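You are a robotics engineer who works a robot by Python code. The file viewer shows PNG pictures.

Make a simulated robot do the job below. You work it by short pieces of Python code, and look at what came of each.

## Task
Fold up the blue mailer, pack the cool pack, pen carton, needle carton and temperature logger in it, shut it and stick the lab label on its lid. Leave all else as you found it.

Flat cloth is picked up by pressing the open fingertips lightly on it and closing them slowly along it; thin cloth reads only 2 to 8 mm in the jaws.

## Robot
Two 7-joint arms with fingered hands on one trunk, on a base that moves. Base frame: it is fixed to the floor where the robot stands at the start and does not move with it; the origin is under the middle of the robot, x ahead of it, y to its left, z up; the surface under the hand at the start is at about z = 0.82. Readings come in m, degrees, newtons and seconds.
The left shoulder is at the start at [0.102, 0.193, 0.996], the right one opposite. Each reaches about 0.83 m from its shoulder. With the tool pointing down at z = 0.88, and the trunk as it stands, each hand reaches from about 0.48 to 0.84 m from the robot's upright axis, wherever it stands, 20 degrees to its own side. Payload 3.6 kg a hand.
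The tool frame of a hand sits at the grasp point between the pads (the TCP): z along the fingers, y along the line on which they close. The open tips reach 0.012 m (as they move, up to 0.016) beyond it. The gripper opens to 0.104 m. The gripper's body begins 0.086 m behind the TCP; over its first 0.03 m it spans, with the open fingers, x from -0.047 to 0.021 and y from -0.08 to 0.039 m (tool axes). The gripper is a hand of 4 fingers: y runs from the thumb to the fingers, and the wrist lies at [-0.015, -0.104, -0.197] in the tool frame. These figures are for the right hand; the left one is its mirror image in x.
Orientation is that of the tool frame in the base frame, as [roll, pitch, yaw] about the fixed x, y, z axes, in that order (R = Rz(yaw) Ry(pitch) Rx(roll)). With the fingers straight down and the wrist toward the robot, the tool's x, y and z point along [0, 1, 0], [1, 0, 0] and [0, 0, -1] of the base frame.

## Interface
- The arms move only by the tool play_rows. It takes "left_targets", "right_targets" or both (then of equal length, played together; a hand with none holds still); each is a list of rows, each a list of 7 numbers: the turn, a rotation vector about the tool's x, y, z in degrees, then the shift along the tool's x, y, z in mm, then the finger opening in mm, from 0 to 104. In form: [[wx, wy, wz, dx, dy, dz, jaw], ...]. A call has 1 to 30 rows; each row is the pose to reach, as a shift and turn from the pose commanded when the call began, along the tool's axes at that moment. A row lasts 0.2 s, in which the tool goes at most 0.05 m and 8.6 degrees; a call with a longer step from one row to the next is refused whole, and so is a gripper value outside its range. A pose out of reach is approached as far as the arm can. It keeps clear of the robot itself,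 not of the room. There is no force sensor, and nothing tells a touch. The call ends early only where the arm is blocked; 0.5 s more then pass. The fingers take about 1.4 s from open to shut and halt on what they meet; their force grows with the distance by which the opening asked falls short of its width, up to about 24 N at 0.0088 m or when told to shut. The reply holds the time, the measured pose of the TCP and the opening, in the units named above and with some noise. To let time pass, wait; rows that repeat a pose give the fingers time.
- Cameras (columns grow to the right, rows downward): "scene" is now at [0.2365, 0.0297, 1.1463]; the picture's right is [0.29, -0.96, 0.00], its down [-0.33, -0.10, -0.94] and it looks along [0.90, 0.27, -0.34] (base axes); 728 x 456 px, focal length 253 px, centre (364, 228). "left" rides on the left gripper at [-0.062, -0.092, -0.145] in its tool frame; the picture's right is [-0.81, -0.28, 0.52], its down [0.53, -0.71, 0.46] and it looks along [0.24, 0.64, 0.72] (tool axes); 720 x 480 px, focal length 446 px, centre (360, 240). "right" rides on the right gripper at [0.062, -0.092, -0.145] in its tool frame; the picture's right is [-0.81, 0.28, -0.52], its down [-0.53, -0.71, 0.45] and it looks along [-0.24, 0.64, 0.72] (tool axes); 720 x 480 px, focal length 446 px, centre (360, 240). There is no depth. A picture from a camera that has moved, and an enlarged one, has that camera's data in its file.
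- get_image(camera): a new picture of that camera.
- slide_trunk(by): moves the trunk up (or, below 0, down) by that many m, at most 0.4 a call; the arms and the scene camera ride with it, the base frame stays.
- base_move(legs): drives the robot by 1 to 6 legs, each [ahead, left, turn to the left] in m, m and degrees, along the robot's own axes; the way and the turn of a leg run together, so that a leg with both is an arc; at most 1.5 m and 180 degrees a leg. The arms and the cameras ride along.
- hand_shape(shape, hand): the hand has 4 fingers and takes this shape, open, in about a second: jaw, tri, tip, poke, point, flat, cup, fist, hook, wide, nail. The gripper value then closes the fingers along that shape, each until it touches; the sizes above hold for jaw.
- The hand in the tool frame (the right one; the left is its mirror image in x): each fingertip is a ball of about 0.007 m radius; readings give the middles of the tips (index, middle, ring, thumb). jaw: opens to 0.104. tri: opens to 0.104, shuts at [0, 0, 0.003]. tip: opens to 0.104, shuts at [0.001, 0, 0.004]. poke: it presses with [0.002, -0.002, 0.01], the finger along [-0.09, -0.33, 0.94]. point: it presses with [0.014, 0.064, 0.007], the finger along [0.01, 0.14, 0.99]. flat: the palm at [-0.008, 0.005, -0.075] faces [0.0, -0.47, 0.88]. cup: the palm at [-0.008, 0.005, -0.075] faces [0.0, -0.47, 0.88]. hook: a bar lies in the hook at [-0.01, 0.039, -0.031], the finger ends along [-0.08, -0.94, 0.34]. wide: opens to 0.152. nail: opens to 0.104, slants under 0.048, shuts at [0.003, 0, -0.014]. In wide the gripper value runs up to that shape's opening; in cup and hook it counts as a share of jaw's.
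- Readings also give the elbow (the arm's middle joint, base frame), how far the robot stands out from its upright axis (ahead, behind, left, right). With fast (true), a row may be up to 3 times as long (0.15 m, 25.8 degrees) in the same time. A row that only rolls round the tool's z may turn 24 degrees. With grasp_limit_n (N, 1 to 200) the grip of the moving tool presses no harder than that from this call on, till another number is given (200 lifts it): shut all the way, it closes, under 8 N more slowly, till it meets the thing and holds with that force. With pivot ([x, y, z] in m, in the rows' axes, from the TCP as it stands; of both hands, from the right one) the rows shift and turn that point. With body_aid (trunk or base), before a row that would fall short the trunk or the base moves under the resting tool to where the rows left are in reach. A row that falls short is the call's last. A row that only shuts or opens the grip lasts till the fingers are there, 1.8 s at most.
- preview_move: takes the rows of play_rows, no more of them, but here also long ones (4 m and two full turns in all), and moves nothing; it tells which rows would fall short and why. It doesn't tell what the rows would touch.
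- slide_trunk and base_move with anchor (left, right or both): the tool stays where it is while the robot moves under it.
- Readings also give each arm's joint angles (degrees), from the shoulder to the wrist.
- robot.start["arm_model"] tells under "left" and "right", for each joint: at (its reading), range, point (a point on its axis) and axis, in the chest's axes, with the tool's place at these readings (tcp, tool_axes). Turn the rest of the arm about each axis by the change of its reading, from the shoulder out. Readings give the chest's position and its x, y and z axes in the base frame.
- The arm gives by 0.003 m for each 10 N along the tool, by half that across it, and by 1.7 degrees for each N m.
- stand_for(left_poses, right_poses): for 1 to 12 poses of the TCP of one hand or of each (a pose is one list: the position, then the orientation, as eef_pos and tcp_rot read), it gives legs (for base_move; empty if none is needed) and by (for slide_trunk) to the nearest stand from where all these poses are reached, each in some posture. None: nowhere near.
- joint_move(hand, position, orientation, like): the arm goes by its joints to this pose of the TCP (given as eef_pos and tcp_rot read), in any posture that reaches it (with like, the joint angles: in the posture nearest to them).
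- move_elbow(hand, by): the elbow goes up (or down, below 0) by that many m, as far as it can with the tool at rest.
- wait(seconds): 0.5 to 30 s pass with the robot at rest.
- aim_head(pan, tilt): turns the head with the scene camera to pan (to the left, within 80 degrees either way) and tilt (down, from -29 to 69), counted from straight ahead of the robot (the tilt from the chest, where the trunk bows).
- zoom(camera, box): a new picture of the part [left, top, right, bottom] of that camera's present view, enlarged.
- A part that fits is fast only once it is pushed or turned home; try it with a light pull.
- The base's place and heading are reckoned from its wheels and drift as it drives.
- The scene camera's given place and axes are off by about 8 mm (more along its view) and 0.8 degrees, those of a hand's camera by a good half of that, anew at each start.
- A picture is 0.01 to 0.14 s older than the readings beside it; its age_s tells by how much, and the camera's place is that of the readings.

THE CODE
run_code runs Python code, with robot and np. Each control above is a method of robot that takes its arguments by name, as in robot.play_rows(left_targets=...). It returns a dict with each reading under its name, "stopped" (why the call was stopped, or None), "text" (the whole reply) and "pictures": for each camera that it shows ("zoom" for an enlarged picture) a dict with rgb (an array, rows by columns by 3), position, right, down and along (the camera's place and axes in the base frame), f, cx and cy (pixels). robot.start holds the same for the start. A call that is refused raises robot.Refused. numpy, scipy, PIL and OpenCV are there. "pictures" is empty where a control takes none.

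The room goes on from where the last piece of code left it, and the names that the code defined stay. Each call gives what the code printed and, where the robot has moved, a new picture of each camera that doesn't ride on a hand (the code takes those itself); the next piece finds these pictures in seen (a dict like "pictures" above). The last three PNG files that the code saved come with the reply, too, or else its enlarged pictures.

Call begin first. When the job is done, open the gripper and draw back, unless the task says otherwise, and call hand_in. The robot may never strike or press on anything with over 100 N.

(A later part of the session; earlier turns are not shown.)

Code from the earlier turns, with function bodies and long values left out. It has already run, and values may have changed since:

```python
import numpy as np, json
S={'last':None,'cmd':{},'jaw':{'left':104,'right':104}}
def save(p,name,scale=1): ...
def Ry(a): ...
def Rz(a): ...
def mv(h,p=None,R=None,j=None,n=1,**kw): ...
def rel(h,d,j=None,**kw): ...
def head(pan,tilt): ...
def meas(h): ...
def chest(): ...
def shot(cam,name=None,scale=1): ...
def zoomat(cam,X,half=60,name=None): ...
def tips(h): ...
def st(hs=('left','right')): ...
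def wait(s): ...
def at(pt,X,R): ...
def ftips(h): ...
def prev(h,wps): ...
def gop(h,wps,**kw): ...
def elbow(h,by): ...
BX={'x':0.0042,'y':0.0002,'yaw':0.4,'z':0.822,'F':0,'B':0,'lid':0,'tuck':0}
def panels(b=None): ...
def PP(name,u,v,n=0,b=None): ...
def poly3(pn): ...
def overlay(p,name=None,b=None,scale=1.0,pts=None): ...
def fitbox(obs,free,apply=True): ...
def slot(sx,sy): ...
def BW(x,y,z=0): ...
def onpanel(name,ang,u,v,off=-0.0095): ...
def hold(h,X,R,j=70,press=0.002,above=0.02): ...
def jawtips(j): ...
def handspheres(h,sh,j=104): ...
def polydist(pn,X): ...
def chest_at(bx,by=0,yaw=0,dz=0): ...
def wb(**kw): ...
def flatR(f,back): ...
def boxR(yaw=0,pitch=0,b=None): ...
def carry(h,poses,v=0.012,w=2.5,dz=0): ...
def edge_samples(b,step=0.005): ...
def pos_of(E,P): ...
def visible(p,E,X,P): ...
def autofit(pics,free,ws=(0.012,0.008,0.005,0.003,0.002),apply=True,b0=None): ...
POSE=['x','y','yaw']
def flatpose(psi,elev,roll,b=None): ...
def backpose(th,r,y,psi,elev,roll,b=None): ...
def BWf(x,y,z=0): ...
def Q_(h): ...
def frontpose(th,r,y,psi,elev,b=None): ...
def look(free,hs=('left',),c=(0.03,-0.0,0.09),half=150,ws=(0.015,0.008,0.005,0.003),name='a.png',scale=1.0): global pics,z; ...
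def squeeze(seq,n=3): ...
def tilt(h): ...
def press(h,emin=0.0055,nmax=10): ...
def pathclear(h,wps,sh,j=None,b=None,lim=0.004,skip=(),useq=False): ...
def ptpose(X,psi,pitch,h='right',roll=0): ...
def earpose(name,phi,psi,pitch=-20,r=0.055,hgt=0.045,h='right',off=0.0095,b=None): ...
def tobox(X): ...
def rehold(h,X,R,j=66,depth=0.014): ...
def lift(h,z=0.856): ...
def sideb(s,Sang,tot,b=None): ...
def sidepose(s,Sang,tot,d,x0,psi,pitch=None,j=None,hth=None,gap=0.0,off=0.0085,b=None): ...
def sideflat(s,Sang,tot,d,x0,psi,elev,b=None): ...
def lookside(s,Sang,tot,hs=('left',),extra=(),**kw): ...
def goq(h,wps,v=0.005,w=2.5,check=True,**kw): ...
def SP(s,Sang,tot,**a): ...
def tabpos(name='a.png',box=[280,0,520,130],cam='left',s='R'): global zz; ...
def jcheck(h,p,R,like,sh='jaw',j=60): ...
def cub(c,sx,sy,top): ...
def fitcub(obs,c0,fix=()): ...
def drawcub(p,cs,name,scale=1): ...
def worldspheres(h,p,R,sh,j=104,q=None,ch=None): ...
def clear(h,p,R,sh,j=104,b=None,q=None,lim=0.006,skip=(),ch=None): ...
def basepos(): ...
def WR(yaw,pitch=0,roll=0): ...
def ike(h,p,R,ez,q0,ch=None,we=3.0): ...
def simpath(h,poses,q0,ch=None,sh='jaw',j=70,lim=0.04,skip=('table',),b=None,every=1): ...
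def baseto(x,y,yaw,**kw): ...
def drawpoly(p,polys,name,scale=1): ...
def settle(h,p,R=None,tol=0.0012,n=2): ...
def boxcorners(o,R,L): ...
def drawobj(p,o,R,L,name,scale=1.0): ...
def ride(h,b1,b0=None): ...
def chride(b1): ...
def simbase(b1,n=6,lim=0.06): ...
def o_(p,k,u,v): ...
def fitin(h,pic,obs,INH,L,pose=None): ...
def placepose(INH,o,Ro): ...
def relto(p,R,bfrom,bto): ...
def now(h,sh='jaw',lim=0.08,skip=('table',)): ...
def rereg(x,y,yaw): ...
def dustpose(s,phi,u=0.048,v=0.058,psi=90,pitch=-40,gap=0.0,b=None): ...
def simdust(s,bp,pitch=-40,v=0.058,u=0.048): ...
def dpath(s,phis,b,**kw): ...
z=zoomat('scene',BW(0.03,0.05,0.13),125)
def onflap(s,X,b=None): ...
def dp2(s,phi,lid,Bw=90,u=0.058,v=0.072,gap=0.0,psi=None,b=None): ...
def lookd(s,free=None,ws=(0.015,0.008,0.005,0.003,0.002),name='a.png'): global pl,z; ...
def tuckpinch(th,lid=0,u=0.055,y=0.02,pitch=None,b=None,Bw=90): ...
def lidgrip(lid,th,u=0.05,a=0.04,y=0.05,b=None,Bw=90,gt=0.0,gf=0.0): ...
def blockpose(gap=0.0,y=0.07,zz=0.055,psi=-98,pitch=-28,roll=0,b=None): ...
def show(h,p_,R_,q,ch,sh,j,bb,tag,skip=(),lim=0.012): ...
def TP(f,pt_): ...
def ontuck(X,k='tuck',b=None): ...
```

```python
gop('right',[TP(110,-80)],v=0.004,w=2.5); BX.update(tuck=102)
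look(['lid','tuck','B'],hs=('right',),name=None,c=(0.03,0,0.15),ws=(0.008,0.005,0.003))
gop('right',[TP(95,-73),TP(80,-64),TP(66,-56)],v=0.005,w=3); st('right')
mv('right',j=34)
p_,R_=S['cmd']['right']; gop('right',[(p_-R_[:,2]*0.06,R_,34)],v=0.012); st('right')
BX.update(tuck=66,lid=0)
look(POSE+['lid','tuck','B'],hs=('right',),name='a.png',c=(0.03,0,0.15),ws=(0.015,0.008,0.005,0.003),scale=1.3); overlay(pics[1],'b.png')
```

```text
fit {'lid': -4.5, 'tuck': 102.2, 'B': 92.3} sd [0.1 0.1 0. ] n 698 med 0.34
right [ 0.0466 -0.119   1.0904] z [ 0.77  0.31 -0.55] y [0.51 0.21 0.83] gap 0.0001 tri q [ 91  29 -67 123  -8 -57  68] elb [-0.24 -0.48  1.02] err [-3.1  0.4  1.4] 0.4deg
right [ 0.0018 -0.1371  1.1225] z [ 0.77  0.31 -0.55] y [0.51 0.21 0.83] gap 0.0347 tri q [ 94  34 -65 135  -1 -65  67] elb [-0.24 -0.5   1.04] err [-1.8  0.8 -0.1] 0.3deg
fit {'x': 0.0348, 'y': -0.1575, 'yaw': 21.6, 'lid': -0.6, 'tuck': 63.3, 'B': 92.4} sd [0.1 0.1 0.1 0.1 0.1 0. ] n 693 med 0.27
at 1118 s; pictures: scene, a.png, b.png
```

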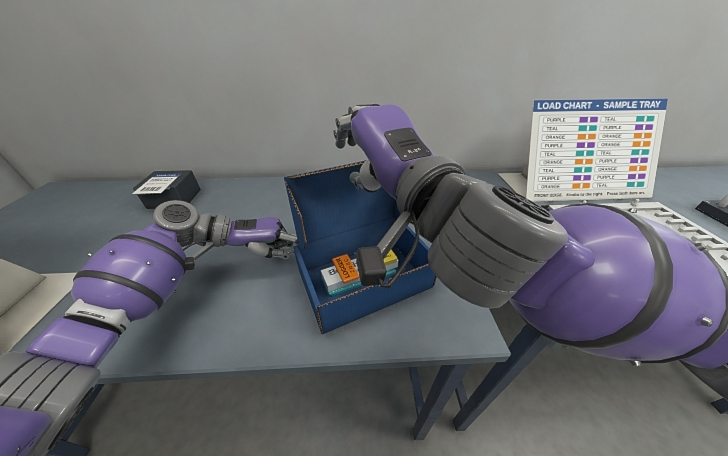

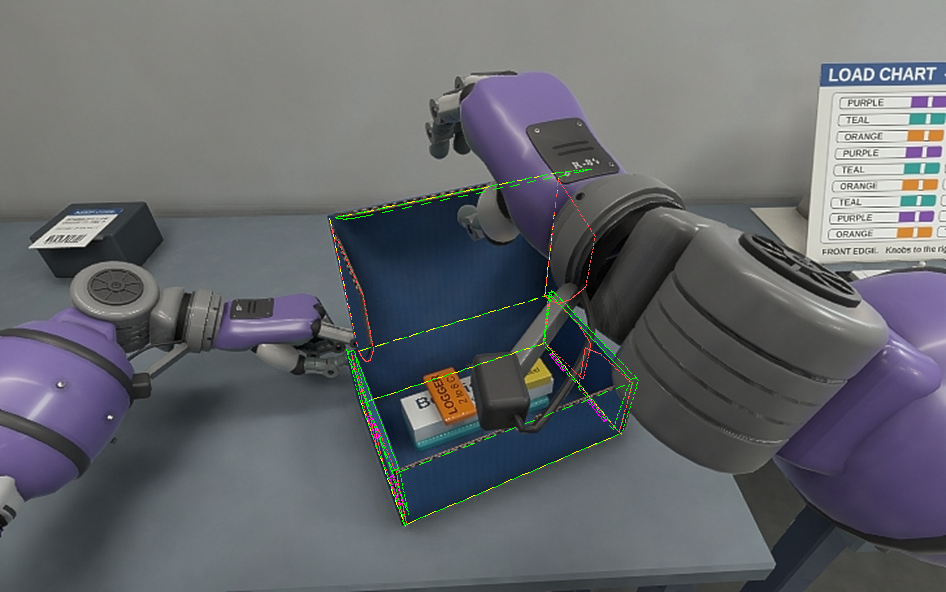

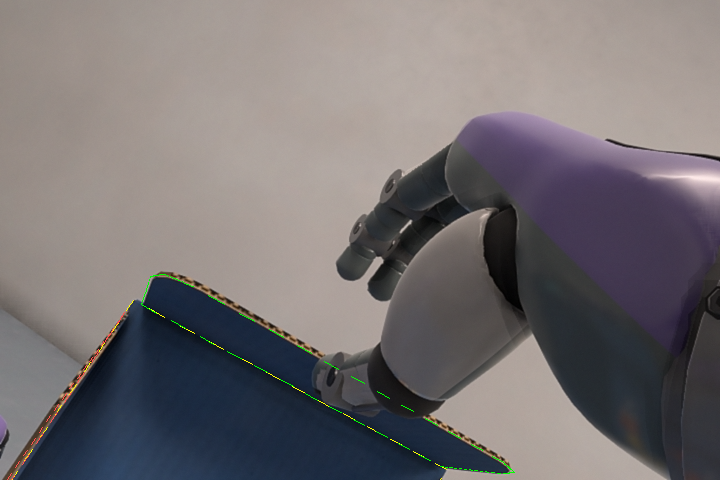

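```python
from scipy.optimize import brentq
B0=dict(BX); J=52
def LG(lid,th,u=0.05,y=0.05,j=None,gt=0.0,gf=0.0,b=None):
    j=j or J; a=brentq(lambda a:lidgrip(lid,th,u=u,a=a,y=y,b=b or B0,Bw=92,gt=gt,gf=gf)[2]-j,-0.01,0.12)
    p_,R_,_,bb=lidgrip(lid,th,u=u,a=a,y=y,b=b or B0,Bw=92,gt=gt,gf=gf); return p_,R_,a,bb
def thumbon(lid,th,pitch,u=0.05,y=0.05,gt=0.0,j=None):
    bb=dict(B0); bb.update(lid=lid,tuck=th,B=92); R_=boxR(0,pitch,B0)
    return at([0,-((j or J)/2000+0.0078),0.0028],PP('tuck',u,y,-0.008-gt,bb),R_),R_,bb
q=Q_('right'); ch=chest()
W1=[thumbon(0,63,-4,gt=0.035),thumbon(0,63,-4,gt=0.004),thumbon(9,80,-4),thumbon(18,96,-4)]
for p_,R_,bb in W1: q=show('right',p_,R_,q,ch,'jaw',J,bb,'t',lim=0.012)
SEQ=((24,101),(33,104),(42,106),(51,107),(57,108),(63,108))
for lid,th in SEQ:
    p_,R_,a,bb=LG(lid,th); q=show('right',p_,R_,q,ch,'jaw',J,bb,'g%d a%.3f p%.0f'%(lid,a,-np.degrees(np.arcsin(R_[2,1]))),lim=0.006); print('    tip',tobox(PP('tuck',0.076,0,0,bb)).round(4))
W_=[(S['cmd']['right'][0]+[0,0,0.035],boxR(0,-30),J),(W1[0][0],W1[0][1],J)]
print(prev('right',W_+[w[:2] for w in W1[1:]]+[LG(*s)[:2] for s in SEQ]),pathclear('right',W_,'jaw',lim=0.012))
```

```text
t [ 0.09  -0.082  1.129] [121   1 -57  72  56 -88  32] e0 el [-0.16 -0.34  1.17] wr [-0.01 -0.14  1.32] d0.52 {}
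t [ 0.078 -0.087  1.101] [117   4 -59  79  55 -88  35] e0 el [-0.16 -0.36  1.15] wr [-0.03 -0.14  1.29] d0.50 {'tuck:thumbtip': 3, 'tuck:thumb': 10}
t [ 0.046 -0.099  1.073] [113   9 -59  92  54 -90  41] e0 el [-0.17 -0.38  1.12] wr [-0.06 -0.16  1.26] d0.46 {'tuck:thumbtip': -1, 'tuck:thumb': 7, 'lid:middletip': 10, 'tuck:middletip': 11, 'lid:indextip': 11}
t [ 0.025 -0.108  1.045] [109  13 -61 100  52 -90  44] e0 el [-0.18 -0.4   1.1 ] wr [-0.08 -0.16  1.23] d0.43 {'tuck:thumbtip': -2, 'lid:middletip': 4, 'lid:indextip': 4, 'tuck:thumb': 6, 'lid:ringtip': 6}
g24 a0.035 p3 [ 0.015 -0.112  1.025] [108  12 -61  97  55 -93  43] e0 el [-0.18 -0.4   1.1 ] wr [-0.07 -0.16  1.23] d0.44 {'lid:middletip': -2, 'tuck:thumbtip': -2, 'lid:indextip': -2, 'lid:ringtip': 1, 'tuck:thumb': 5}
    tip [-0.0518 -0.      0.1801]
g33 a0.038 p-6 [-0.001 -0.118  1.009] [103  17 -62 111  47 -89  49] e0 el [-0.19 -0.43  1.07] wr [-0.11 -0.18  1.19] d0.39 {'lid:middletip': -2, 'tuck:thumbtip': -2, 'lid:indextip': -2, 'lid:ringtip': 1, 'tuck:thumb': 4}
    tip [-0.0625 -0.      0.1558]
g42 a0.040 p-15 [-0.013 -0.123  0.991] [ 97  23 -64 121  36 -85  53] e0 el [-0.21 -0.45  1.04] wr [-0.15 -0.19  1.16] d0.35 {'lid:middletip': -2, 'tuck:thumbtip': -2, 'lid:indextip': -2, 'lid:ringtip': 1, 'tuck:thumb': 4}
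    tip [-0.0698 -0.      0.1315]
g51 a0.041 p-24 [-0.024 -0.127  0.972] [ 90  27 -67 128  21 -79  56] e0 el [-0.24 -0.47  1.01] wr [-0.18 -0.2   1.11] d0.31 {'lid:middletip': -2, 'tuck:thumbtip': -2, 'lid:indextip': -2, 'lid:ringtip': 1, 'tuck:thumb': 4}
    tip [-0.0744 -0.      0.1072]
g57 a0.042 p-29 [-0.029 -0.129  0.959] [ 84  30 -69 131  11 -74  59] e0 el [-0.26 -0.48  0.99] wr [-0.2  -0.21  1.08] d0.30 {'lid:middletip': -2, 'tuck:thumbtip': -2, 'lid:indextip': -2, 'lid:ringtip': 1, 'tuck:thumb': 4}
    tip [-0.0748 -0.      0.0908]
g63 a0.042 p-35 [-0.033 -0.131  0.945] [ 78  32 -71 133  -1 -68  61] e0 el [-0.28 -0.49  0.97] wr [-0.21 -0.22  1.05] d0.30 {'lid:middletip': -2, 'tuck:thumbtip': -2, 'lid:indextip': -2, 'lid:ringtip': 1, 'tuck:thumb': 4}
    tip [-0.0748 -0.      0.0747]
[23 rows] every row is in reach {}
at 1118 s; pictures: scene
```

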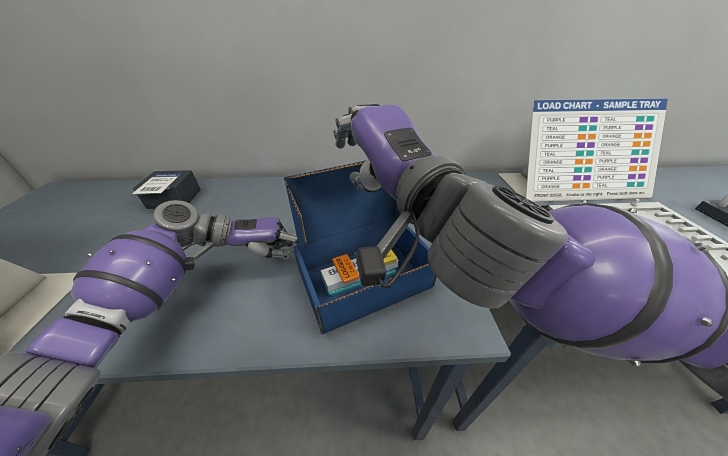

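```python
gop('right',W_,v=0.02,w=5); settle('right',W1[0][0])
gop('right',[w[:2] for w in W1[1:]]+[LG(*s)[:2] for s in SEQ[:2]],v=0.006,w=2.5); st()
BX.update(lid=31,tuck=100)
look(POSE+['lid','tuck','B','DL','DR'],hs=('right',),name='a.png',c=(0.0,0,0.12),half=120,ws=(0.015,0.008,0.005,0.003),scale=1.3); overlay(pics[1],'b.png'); print(ontuck(tips('right'))[3],ontuck(tips('right'),'lid')[:2]); shot('left','c.png')
```

```text
left [0.0884 0.0086 0.848 ] z [ 0.1  -0.46 -0.88] y [ 0.18 -0.86  0.47] gap 0.0002 point q [ 64  37 -17  69 102 -74 -73] elb [-0.22  0.22  0.96] err [-0.  -0.8  1.3] 0.1deg
right [-0.0036 -0.1167  1.0096] z [ 0.09  0.04 -0.99] y [0.92 0.37 0.1 ] gap 0.0521 tri q [109  20 -69 111  51 -84  53] elb [-0.19 -0.44  1.1 ] err [-3.1  0.9  0.6] 0.2deg
fit {'x': 0.0337, 'y': -0.1568, 'yaw': 21.5, 'lid': 37.6, 'tuck': 93.3, 'B': 91.0, 'DL': 94.9, 'DR': 88.6} sd [0.1 0.1 0.  0.  0.5 0.  0.2 7.3] n 788 med 0.19
[ 0.0425  0.0499 -0.0046] [[ 0.1231  0.06   -0.0128]
 [ 0.1232  0.0418 -0.012 ]]
at 1128 s; pictures: scene, a.png, b.png, c.png
```

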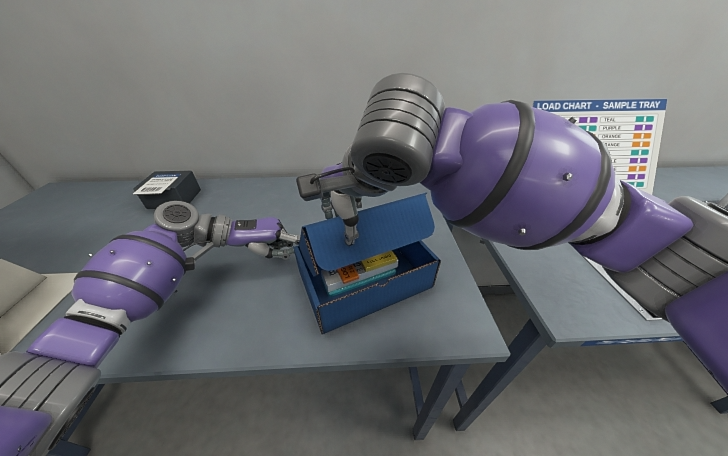

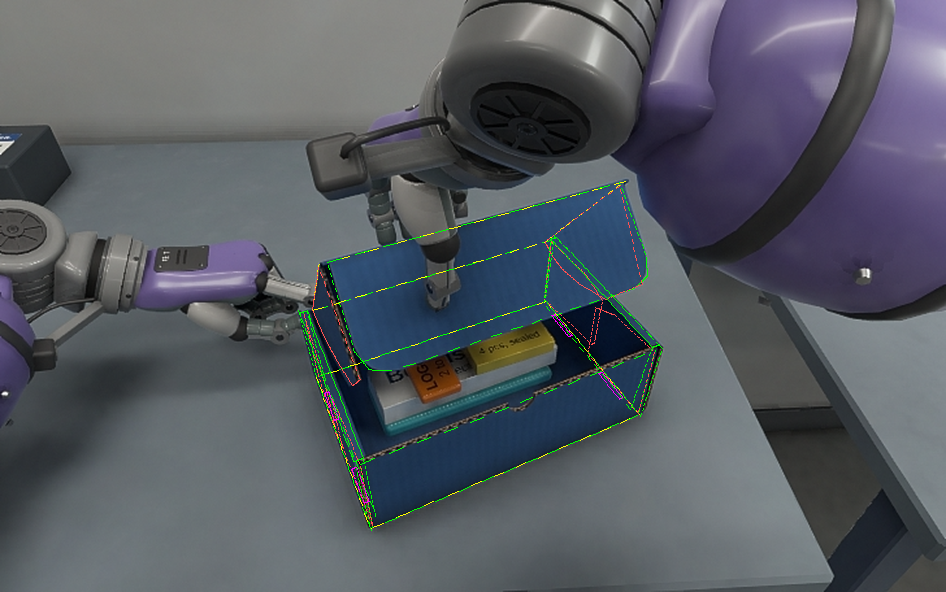

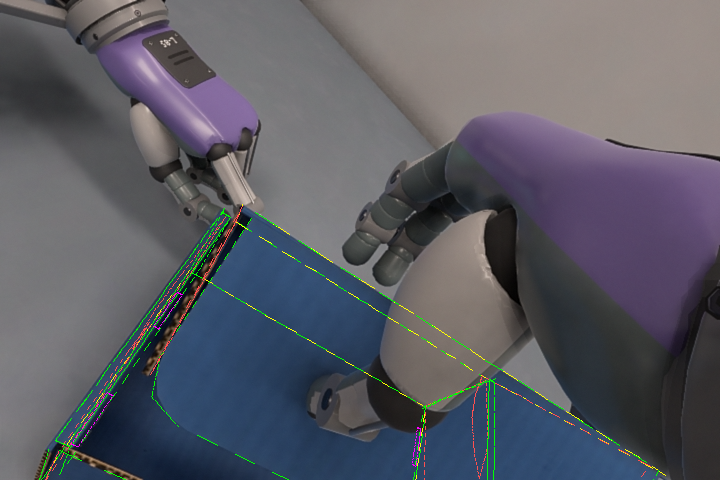

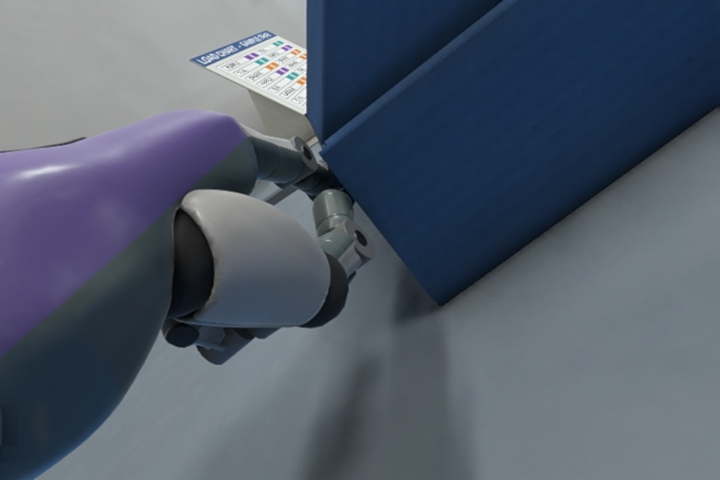

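```python
src='''
def thumbstep(lid,th,dpitch=None,n=3,j=None,v=0.004):
    T=tips('right')[3]; o,R,_=panels()['tuck']; Lc=(T-o)@R
    pc,Rc=S['cmd']['right']; pm,Rm=meas('right'); tl=Rm.T@(T-pm); Tc=pc+Rc@tl; Qb=Rz(BX['yaw']); W=[]
    dp=-(lid-BX['lid']) if dpitch is None else dpitch
    for t in np.linspace(0,1,n+1)[1:]:
        bb=wb(lid=BX['lid']+(lid-BX['lid'])*t,tuck=BX['tuck']+(th-BX['tuck'])*t); o2,R2,_=panels(bb)['tuck']
        Rn=Qb@Ry(dp*t)@Qb.T@Rc; W.append((Tc+(o2+R2@Lc-T)-Rn@tl,Rn))
    gop('right',W,v=v,w=2); BX.update(lid=lid,tuck=th)
def lookc(free=('x','y','yaw','lid','tuck','B','F'),ws=(0.008,0.005,0.003,0.002)):
    look(list(free),hs=('right',),name='a.png',c=(-0.01,0,0.09),half=100,ws=ws,scale=1.3); overlay(pics[1],'b.png',scale=1.2)
    print('thumb',ontuck(tips('right'))[3],'fingers',ontuck(tips('right'),'lid')[:2].tolist(),'tip',tobox(PP('tuck',0.076,0)).round(4),'wall top',tobox(PP('F',0.083,0)).round(4))
'''
open('lib11.py','a').write(src); exec(src)
thumbstep(46,105); st('right'); lookc()
```

```text
right [-0.0099 -0.1204  0.9891] z [ 0.22  0.09 -0.97] y [0.9  0.36 0.24] gap 0.0521 tri q [104  24 -72 120  39 -80  58] elb [-0.21 -0.46  1.07] err [-2.5 -0.   1.3] 0.5deg
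fit {'x': 0.0334, 'y': -0.1563, 'yaw': 21.6, 'lid': 49.4, 'tuck': 103.8, 'B': 89.0, 'F': 90.8} sd [0.1 0.1 0.  0.  0.3 0.  0.1] n 708 med 0.14
thumb [ 0.0389  0.0493 -0.007 ] fingers [[0.1163, 0.0583, -0.0147], [0.1165, 0.0401, -0.0139]] tip [-0.0713 -0.      0.1213] wall top [-0.0803 -0.      0.083 ]
at 1130 s; pictures: scene, a.png, b.png
```

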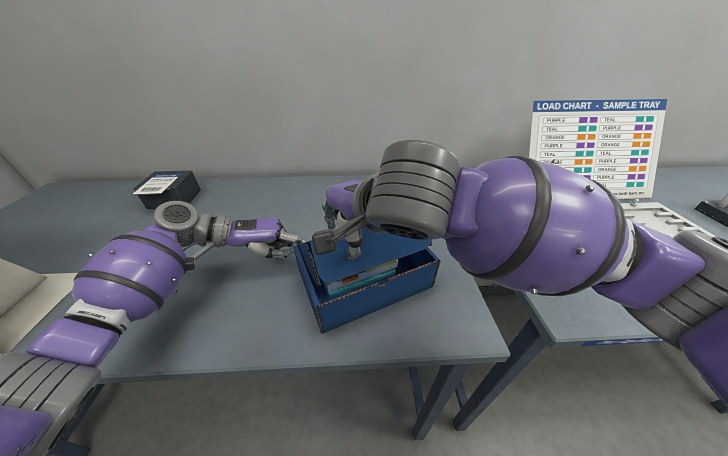

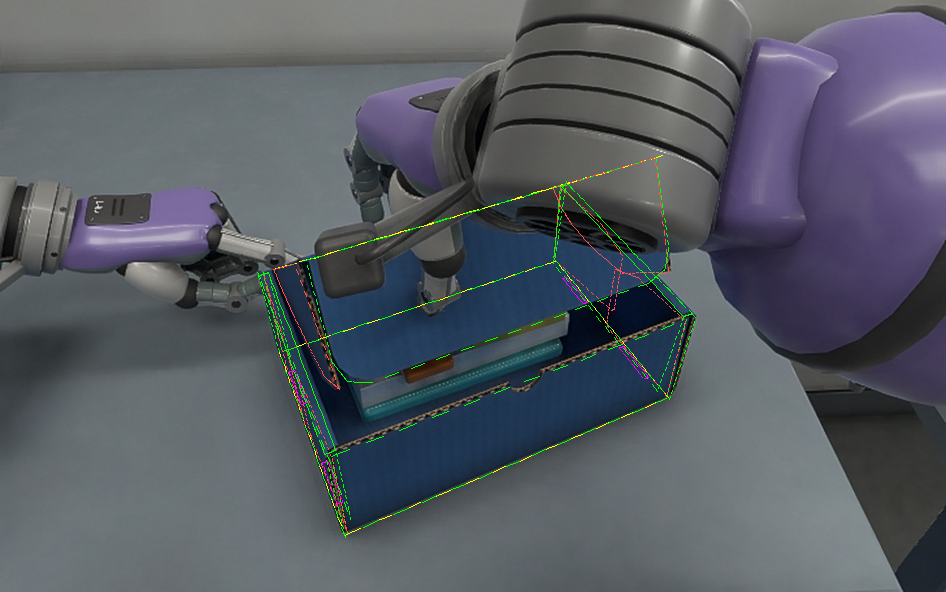

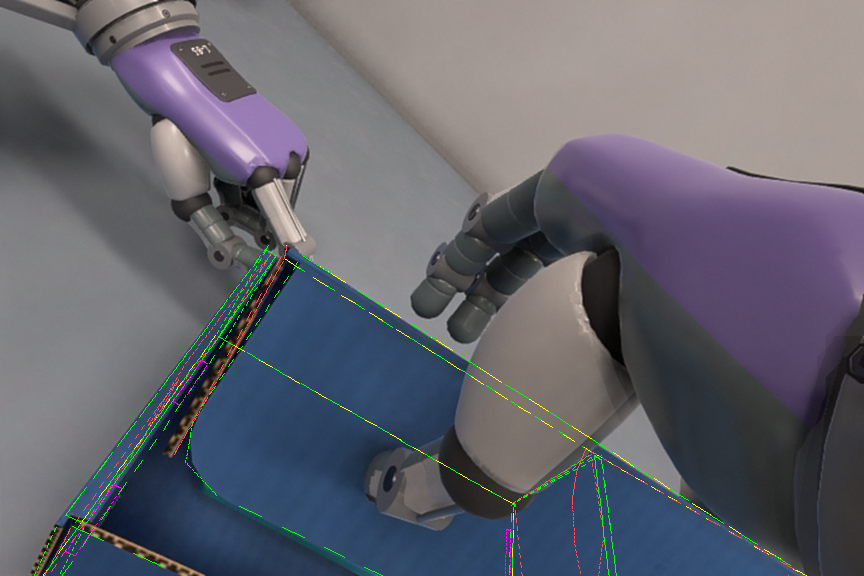

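```python
thumbstep(60,104.5,dpitch=-7); st('right'); lookc()
zz=zoomat('scene',BW(-0.08,0.06,0.085),30,'c.png')
```

```text
right [-0.0215 -0.1256  0.9647] z [ 0.33  0.13 -0.93] y [0.87 0.34 0.36] gap 0.0516 tri q [ 98  29 -75 126  25 -76  63] elb [-0.23 -0.48  1.05] err [-2.7 -0.6  0.8] 0.4deg
fit {'x': 0.0342, 'y': -0.156, 'yaw': 21.5, 'lid': 59.6, 'tuck': 105.1, 'B': 89.2, 'F': 91.1} sd [0.1 0.1 0.  0.1 0.2 0.  0.2] n 630 med 0.12
thumb [ 0.0411  0.0486 -0.0068] fingers [[0.1132, 0.0577, -0.0108], [0.1134, 0.0395, -0.01]] tip [-0.0744 -0.      0.0923] wall top [-0.08   0.     0.083]
at 1132 s; pictures: scene, a.png, b.png, c.png
```

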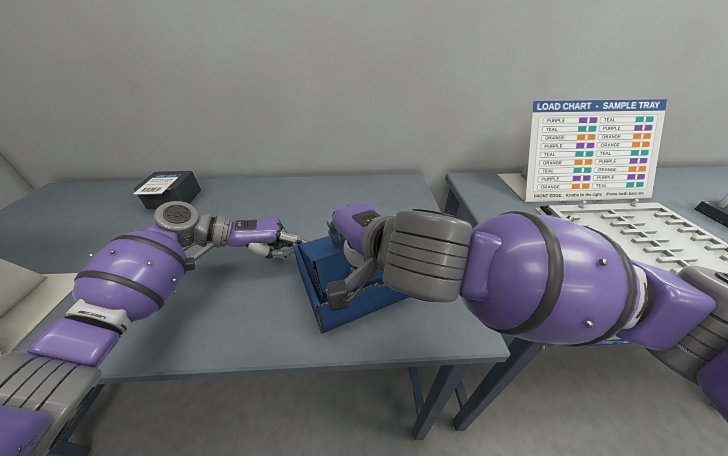

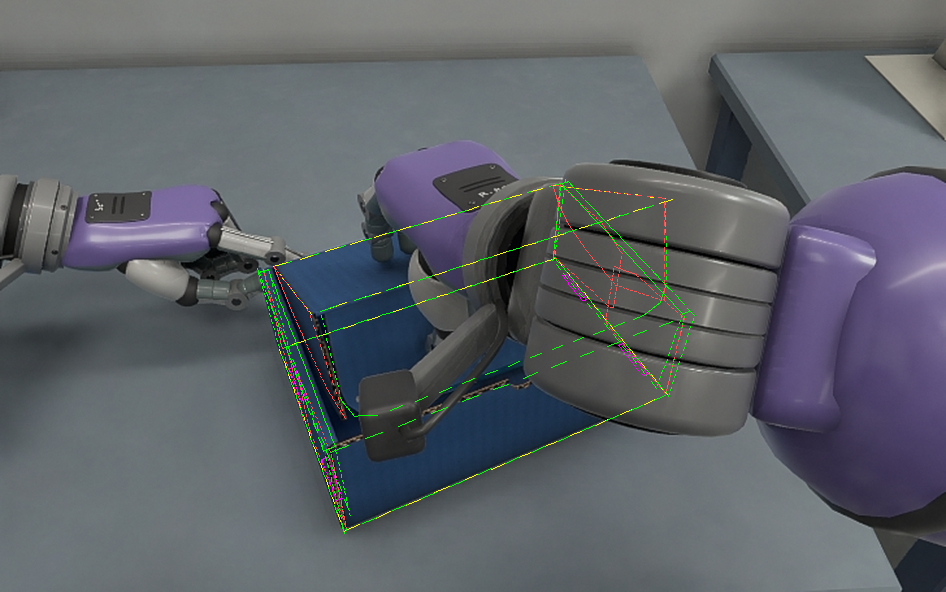

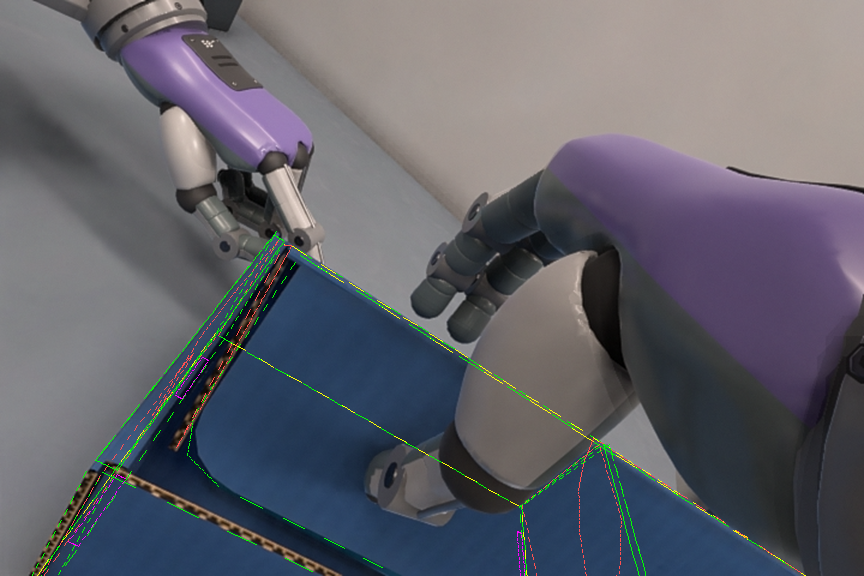

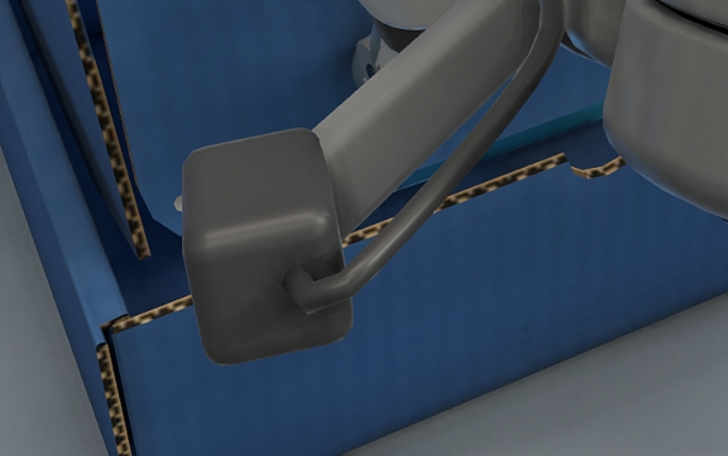

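```python
thumbstep(68.5,104.5,dpitch=-6); st('right'); lookc()
```

```text
right [-0.0284 -0.1276  0.9429] z [ 0.43  0.17 -0.89] y [0.83 0.33 0.46] gap 0.0524 tri q [ 91  32 -78 130  11 -72  66] elb [-0.25 -0.49  1.02] err [-2.7 -0.   0.2] 0.2deg
fit {'x': 0.036, 'y': -0.1554, 'yaw': 21.5, 'lid': 67.9, 'tuck': 97.8, 'B': 90.7, 'F': 89.6} sd [0.1 0.1 0.  0.1 0.8 0.  0.1] n 655 med 0.14
thumb [ 0.0401  0.0494 -0.0016] fingers [[0.1104, 0.0586, -0.0097], [0.1107, 0.0404, -0.009]] tip [-0.0853 -0.      0.0674] wall top [-0.0821 -0.      0.083 ]
at 1134 s; pictures: scene, a.png, b.png
```

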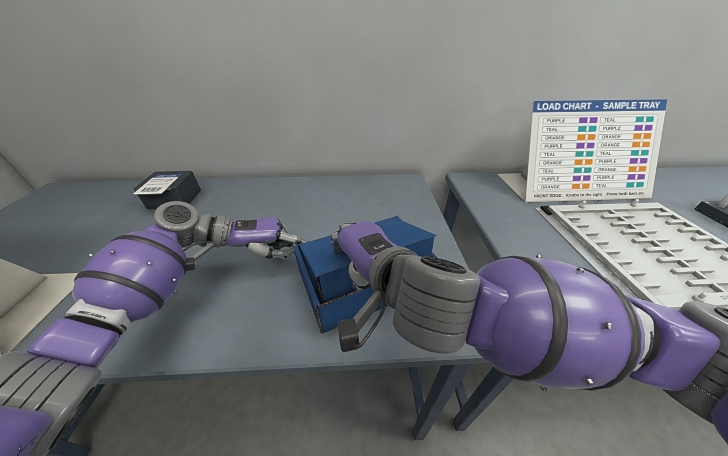

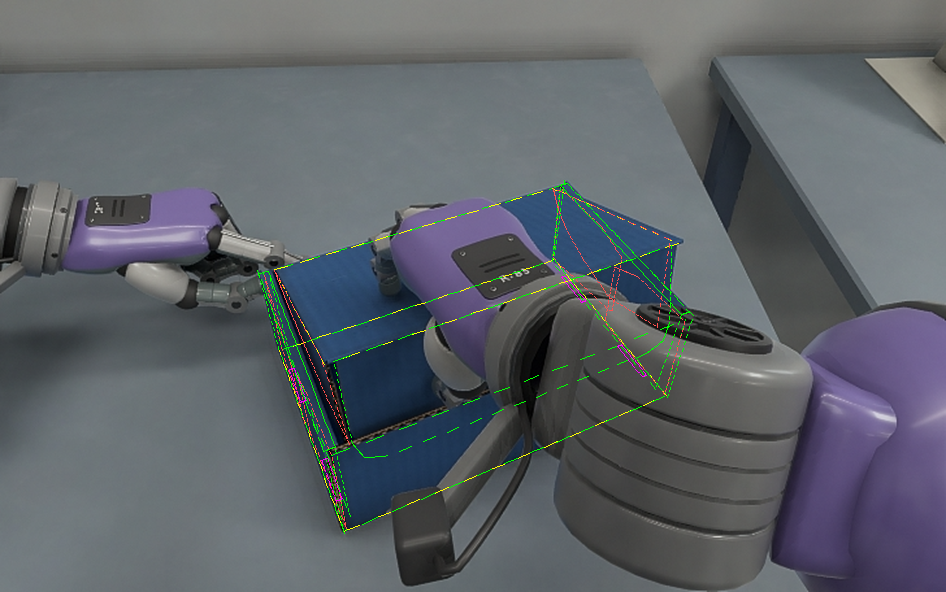

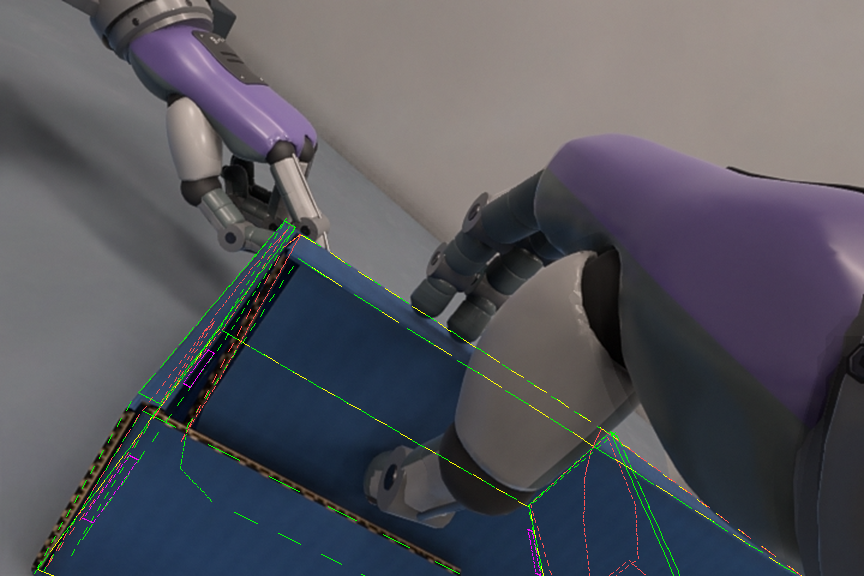

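```python
BX.update(tuck=104,x=0.0345,y=-0.156,B=89.3,lid=68.5)
def FPose(lid,a,pitch,j,gf=0.0,y=0.05,Bw=None):
    bb=wb(lid=lid,B=Bw or BX['B']); R_=boxR(0,pitch)
    return at([0,j/2000+0.0072,0.004],PP('lid',0.159-a,y,-0.008-gf,bb),R_),R_,j
p_,R_=S['cmd']['right']; print('cmd',p_,FPose(68.5,0.047,-27.3,52)[0])
gop('right',[FPose(70,0.047,-26,52)],v=0.003,w=2)
gop('right',[FPose(70.5,0.047,-23,58)+(1,),FPose(71,0.047,-20,66)+(1,),FPose(71.5,0.047,-16,74)+(1,),FPose(72,0.047,-13,82)+(1,)],v=0.01,w=5); st('right')
BX.update(lid=72,tuck=98); lookc(free=('x','y','yaw','lid','B','F'))
```

```text
cmd [-0.0257 -0.1276  0.9427] [-0.0299 -0.1277  0.943 ]
right [-0.0492 -0.1353  0.9416] z [ 0.21  0.08 -0.97] y [0.91 0.36 0.23] gap 0.0849 tri q [ 98  29 -76 128  32 -80  62] elb [-0.23 -0.48  1.05] err [-1.3 -0.5  0.1] 0.2deg
fit {'x': 0.0342, 'y': -0.156, 'yaw': 21.6, 'lid': 71.7, 'B': 89.0, 'F': 90.3} sd [0.1 0.1 0.  0.1 0.  0.2] n 601 med 0.10
thumb [ 0.0398  0.0499 -0.0434] fingers [[0.1115, 0.059, -0.0094], [0.1107, 0.0416, -0.0083]] tip [-0.082  -0.      0.0612] wall top [-0.081  0.     0.083]
at 1136 s; pictures: scene, a.png, b.png
```

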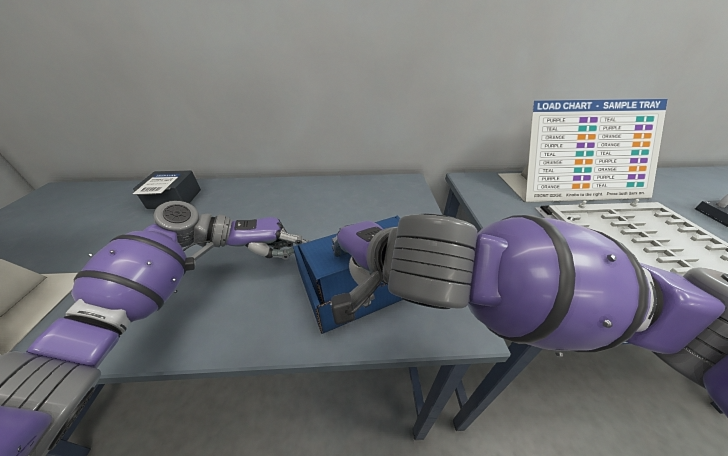

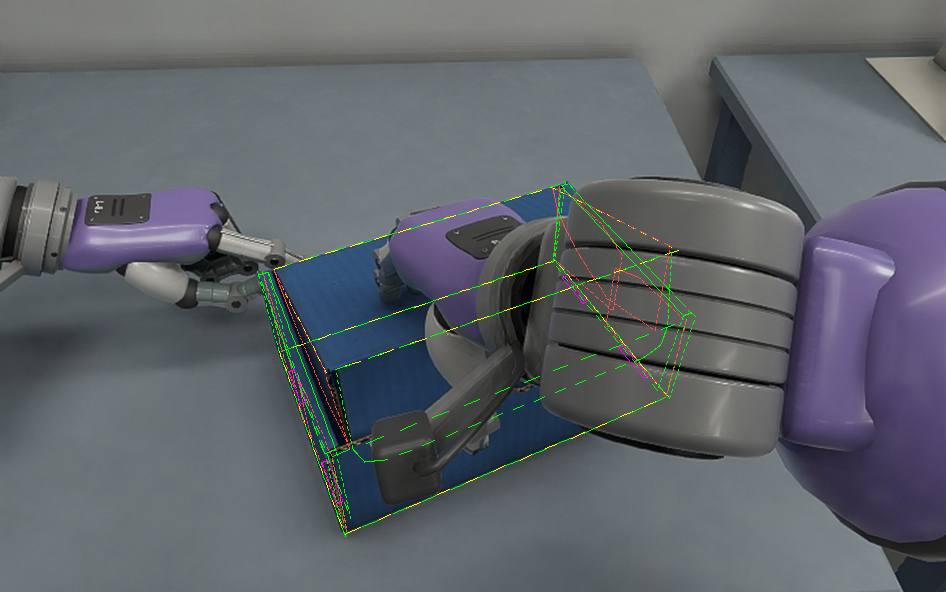

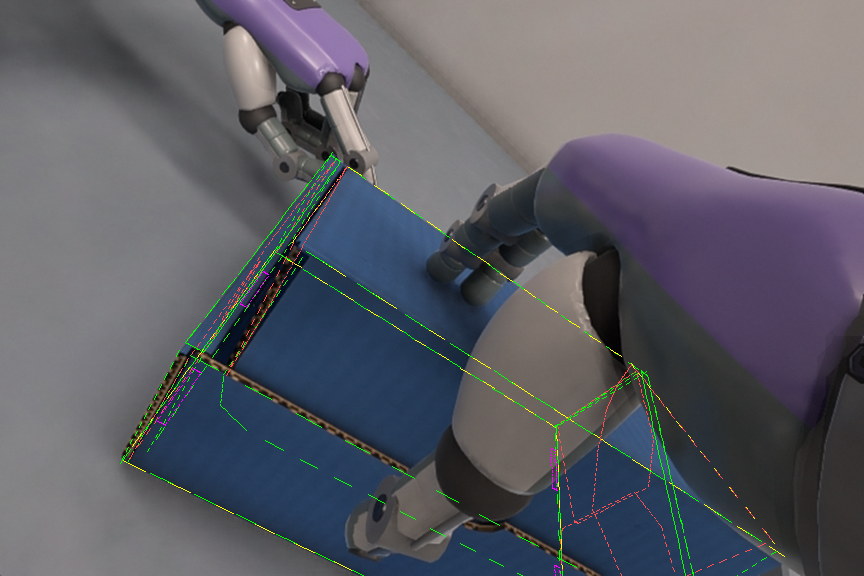

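```python
Qb=Rz(BX['yaw']); p_=S['cmd']['left'][0]
gop('left',[(p_+Qb@[0.012,0,0],None,104),(p_+Qb@[0.012,0.06,0.02],None,104),(p_+Qb@[-0.05,0.12,0.04],boxR(-90,-35),104)],v=0.015,w=4)
gop('right',[FPose(l,0.047,-13,82) for l in (76,80,85)],v=0.004,w=2); st('right')
BX.update(lid=85,tuck=93)
look(['x','y','yaw','lid','B','F'],hs=('right','left'),name='a.png',c=(-0.01,0,0.09),half=100,ws=(0.008,0.005,0.003,0.002),scale=1.3); save(pics[1],'b.png',1.2); save(pics[2],'c.png',1.2)
```

```text
right [-0.0554 -0.1368  0.9198] z [ 0.22  0.09 -0.97] y [0.9  0.36 0.23] gap 0.0829 tri q [ 94  31 -77 129  28 -78  63] elb [-0.24 -0.49  1.03] err [-1.   0.5  2.1] 0.5deg
fit {'x': 0.0334, 'y': -0.1561, 'yaw': 21.7, 'lid': 82.5, 'B': 90.6, 'F': 91.1} sd [0.1 0.1 0.  0.  0.  0.1] n 935 med 0.22
at 1141 s; pictures: scene, a.png, b.png, c.png
```

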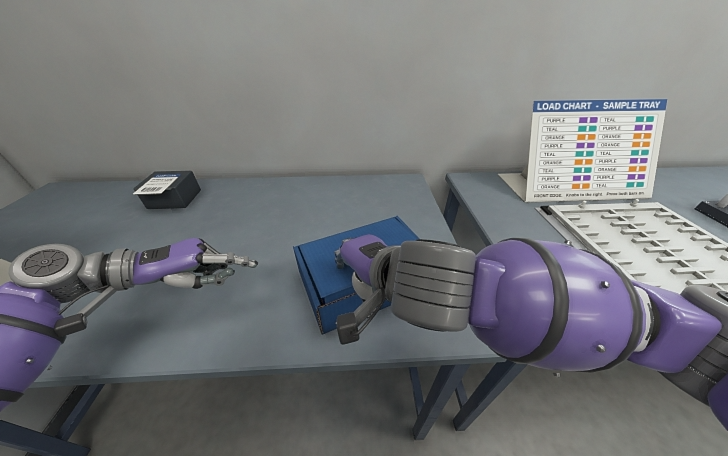

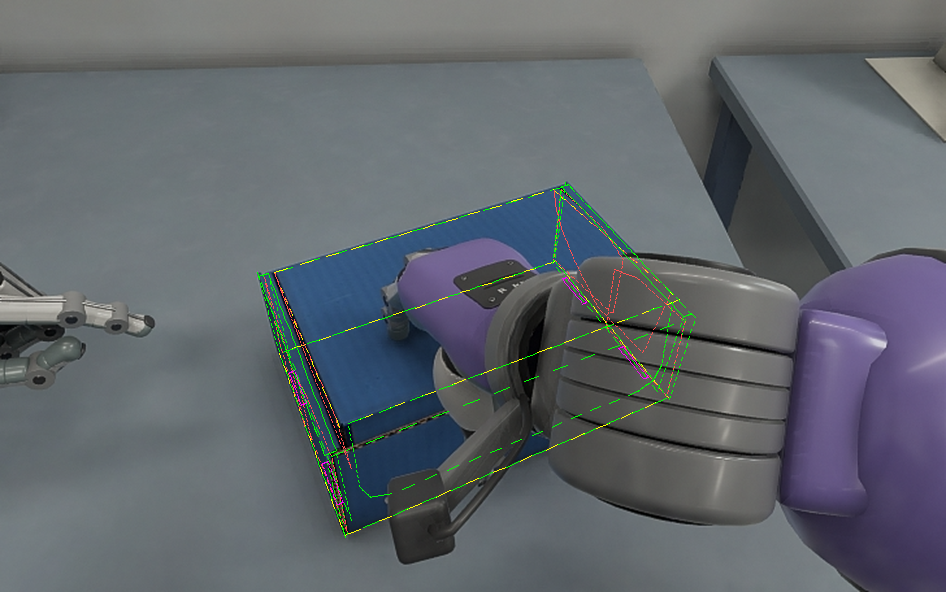

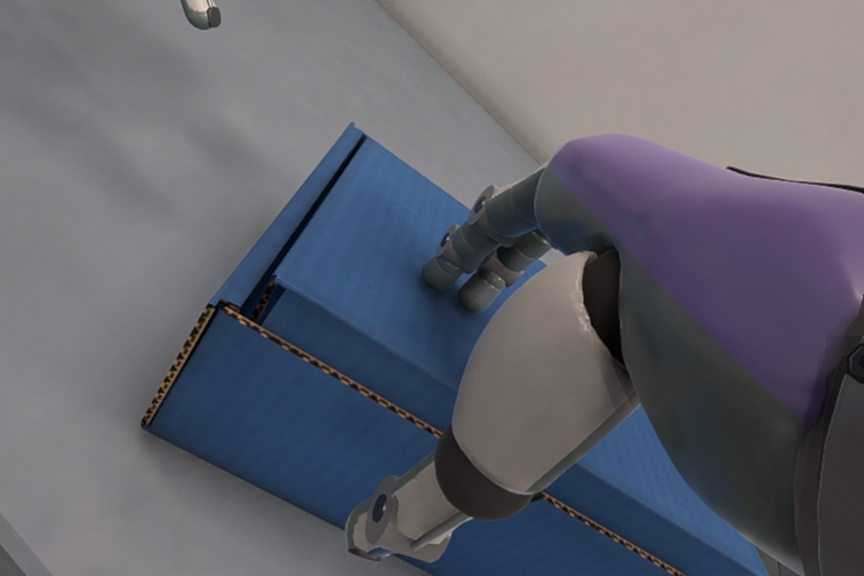

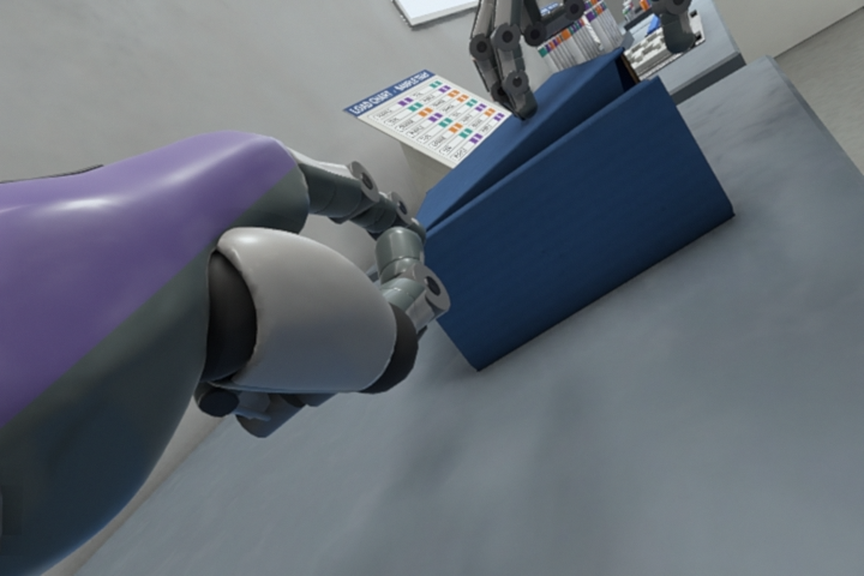

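```python
for l in (87,90,92.5,94.5):
    gop('right',[FPose(l,0.047,-13,82)],v=0.003,w=2); print(l,(meas('right')[0]-S['cmd']['right'][0]).round(4),tobox(tips('right'))[:2,2])
BX.update(lid=90,tuck=90)
look(['lid','B','F'],hs=('right','left'),name=None,c=(-0.01,0,0.09),half=100,ws=(0.008,0.005,0.003,0.002)); save(pics[2],'b.png',1.2)
rel('right',[0,0,0.012],v=0.002); rel('right',[0,0,0.04],v=0.01); wait(2)
look(['lid','B','F'],hs=('right','left'),name=None,c=(-0.01,0,0.09),half=100,ws=(0.008,0.005,0.003,0.002)); save(pics[2],'c.png',1.2); save(pics[1],'a.png',1.2)
```

```text
87 [-0.0018  0.0002  0.0013] [0.0965 0.0977]
90 [-0.0014  0.0008 -0.0002] [0.0891 0.0893]
92.5 [-0.0028  0.0016  0.0033] [0.0881 0.0895]
94.5 [-0.0022  0.0003  0.0064] [0.0877 0.088 ]
fit {'lid': 90.2, 'B': 90.7, 'F': 90.1} sd [0.  0.  0.1] n 1004 med 0.20
fit {'lid': 90.1, 'B': 90.8, 'F': 90.6} sd [0.  0.  0.1] n 972 med 0.20
at 1149 s; pictures: scene, b.png, c.png, a.png
```

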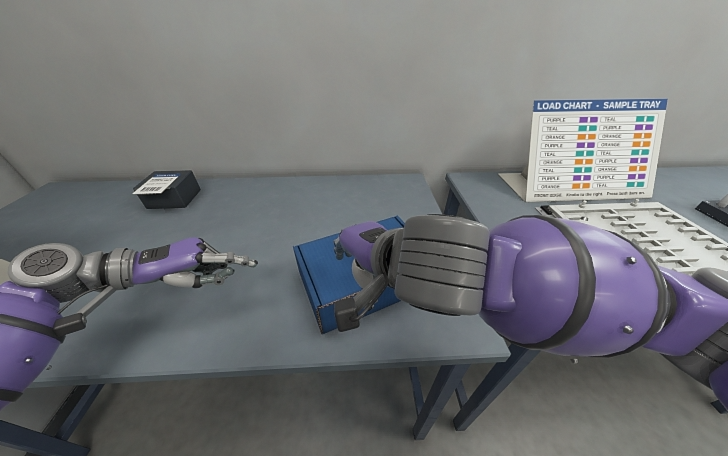

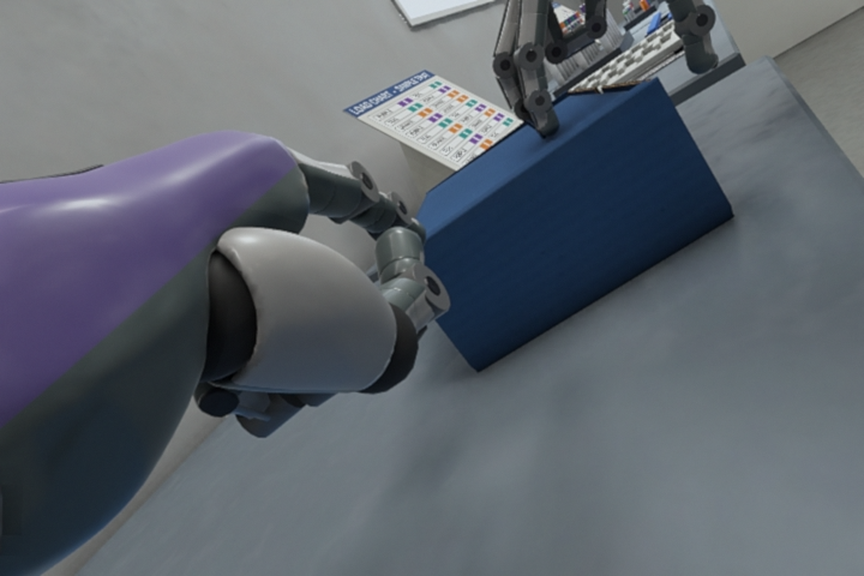

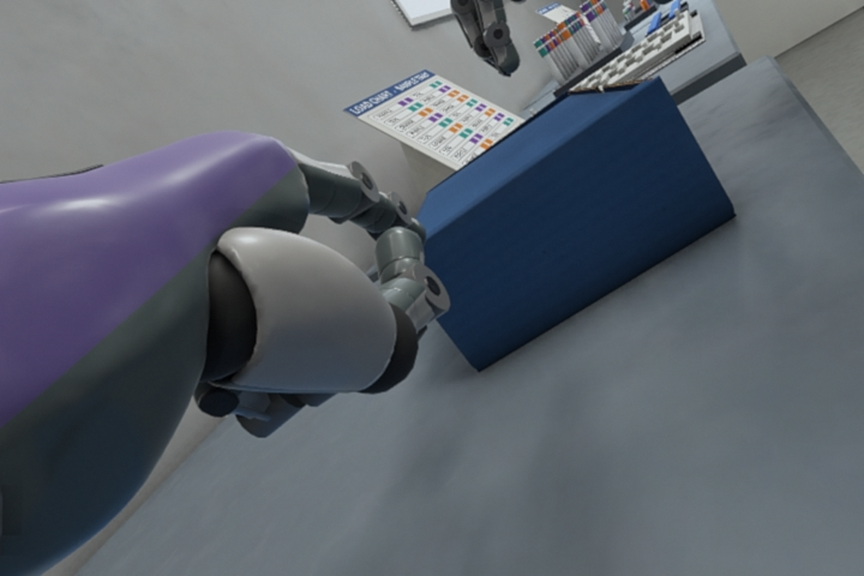

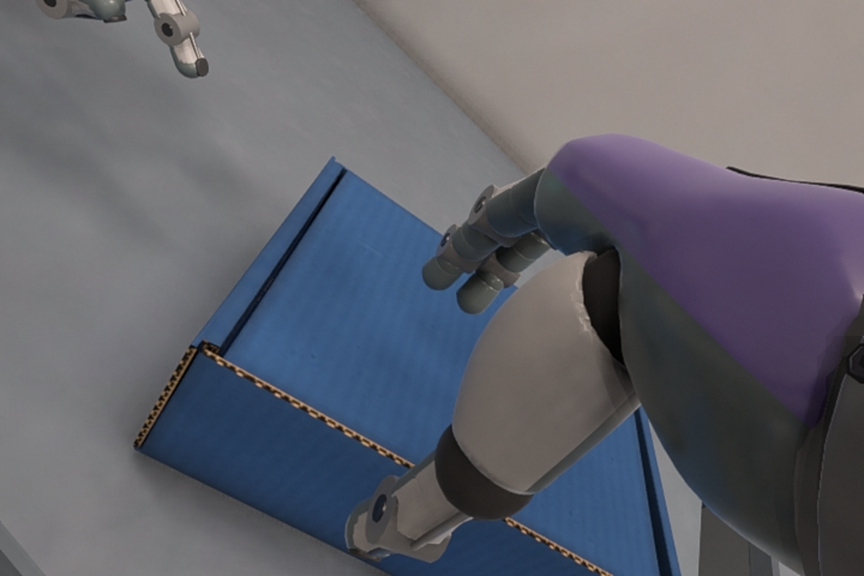

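```python
gop('right',[([-0.07,-0.30,1.0],WR(15,-10),60)],v=0.025,w=5); st()
head(0,45); look(POSE+['lid','B','F'],hs=('right','left'),name=None,c=(0,0,0.06),half=75,ws=(0.005,0.003,0.002)); save(z,'a.png',1.3); SHUT=dict(BX)
head(40,30); zd1=zoomat('scene',[0.38,0.43,0.88],28,'b.png'); head(15,42)
```

```text
left [-0.0019  0.1035  0.8851] z [ 0.21 -0.53 -0.82] y [ 0.3  -0.76  0.57] gap 0.0958 point q [ 30  50   9  95 116 -67 -70] elb [-0.35  0.31  0.95] err [ 0.3  1.1 -1.6] 0.2deg
right [-0.0709 -0.3013  1.0006] z [ 0.17  0.05 -0.98] y [0.95 0.26 0.18] gap 0.0551 tri q [101  60 -62 137  56 -74  51] elb [-0.34 -0.59  1.1 ] err [-0.9 -1.3  0.6] 0.3deg
head [0.1, 45.1] 
fit {'x': 0.0334, 'y': -0.1563, 'yaw': 21.7, 'lid': 90.6, 'B': 90.3, 'F': 90.7} sd [0.1 0.1 0.  0.  0.  0.1] n 1198 med 0.18
head [40.0, 30.1] 
head [15.0, 41.9]
at 1154 s; pictures: scene, a.png, b.png
```

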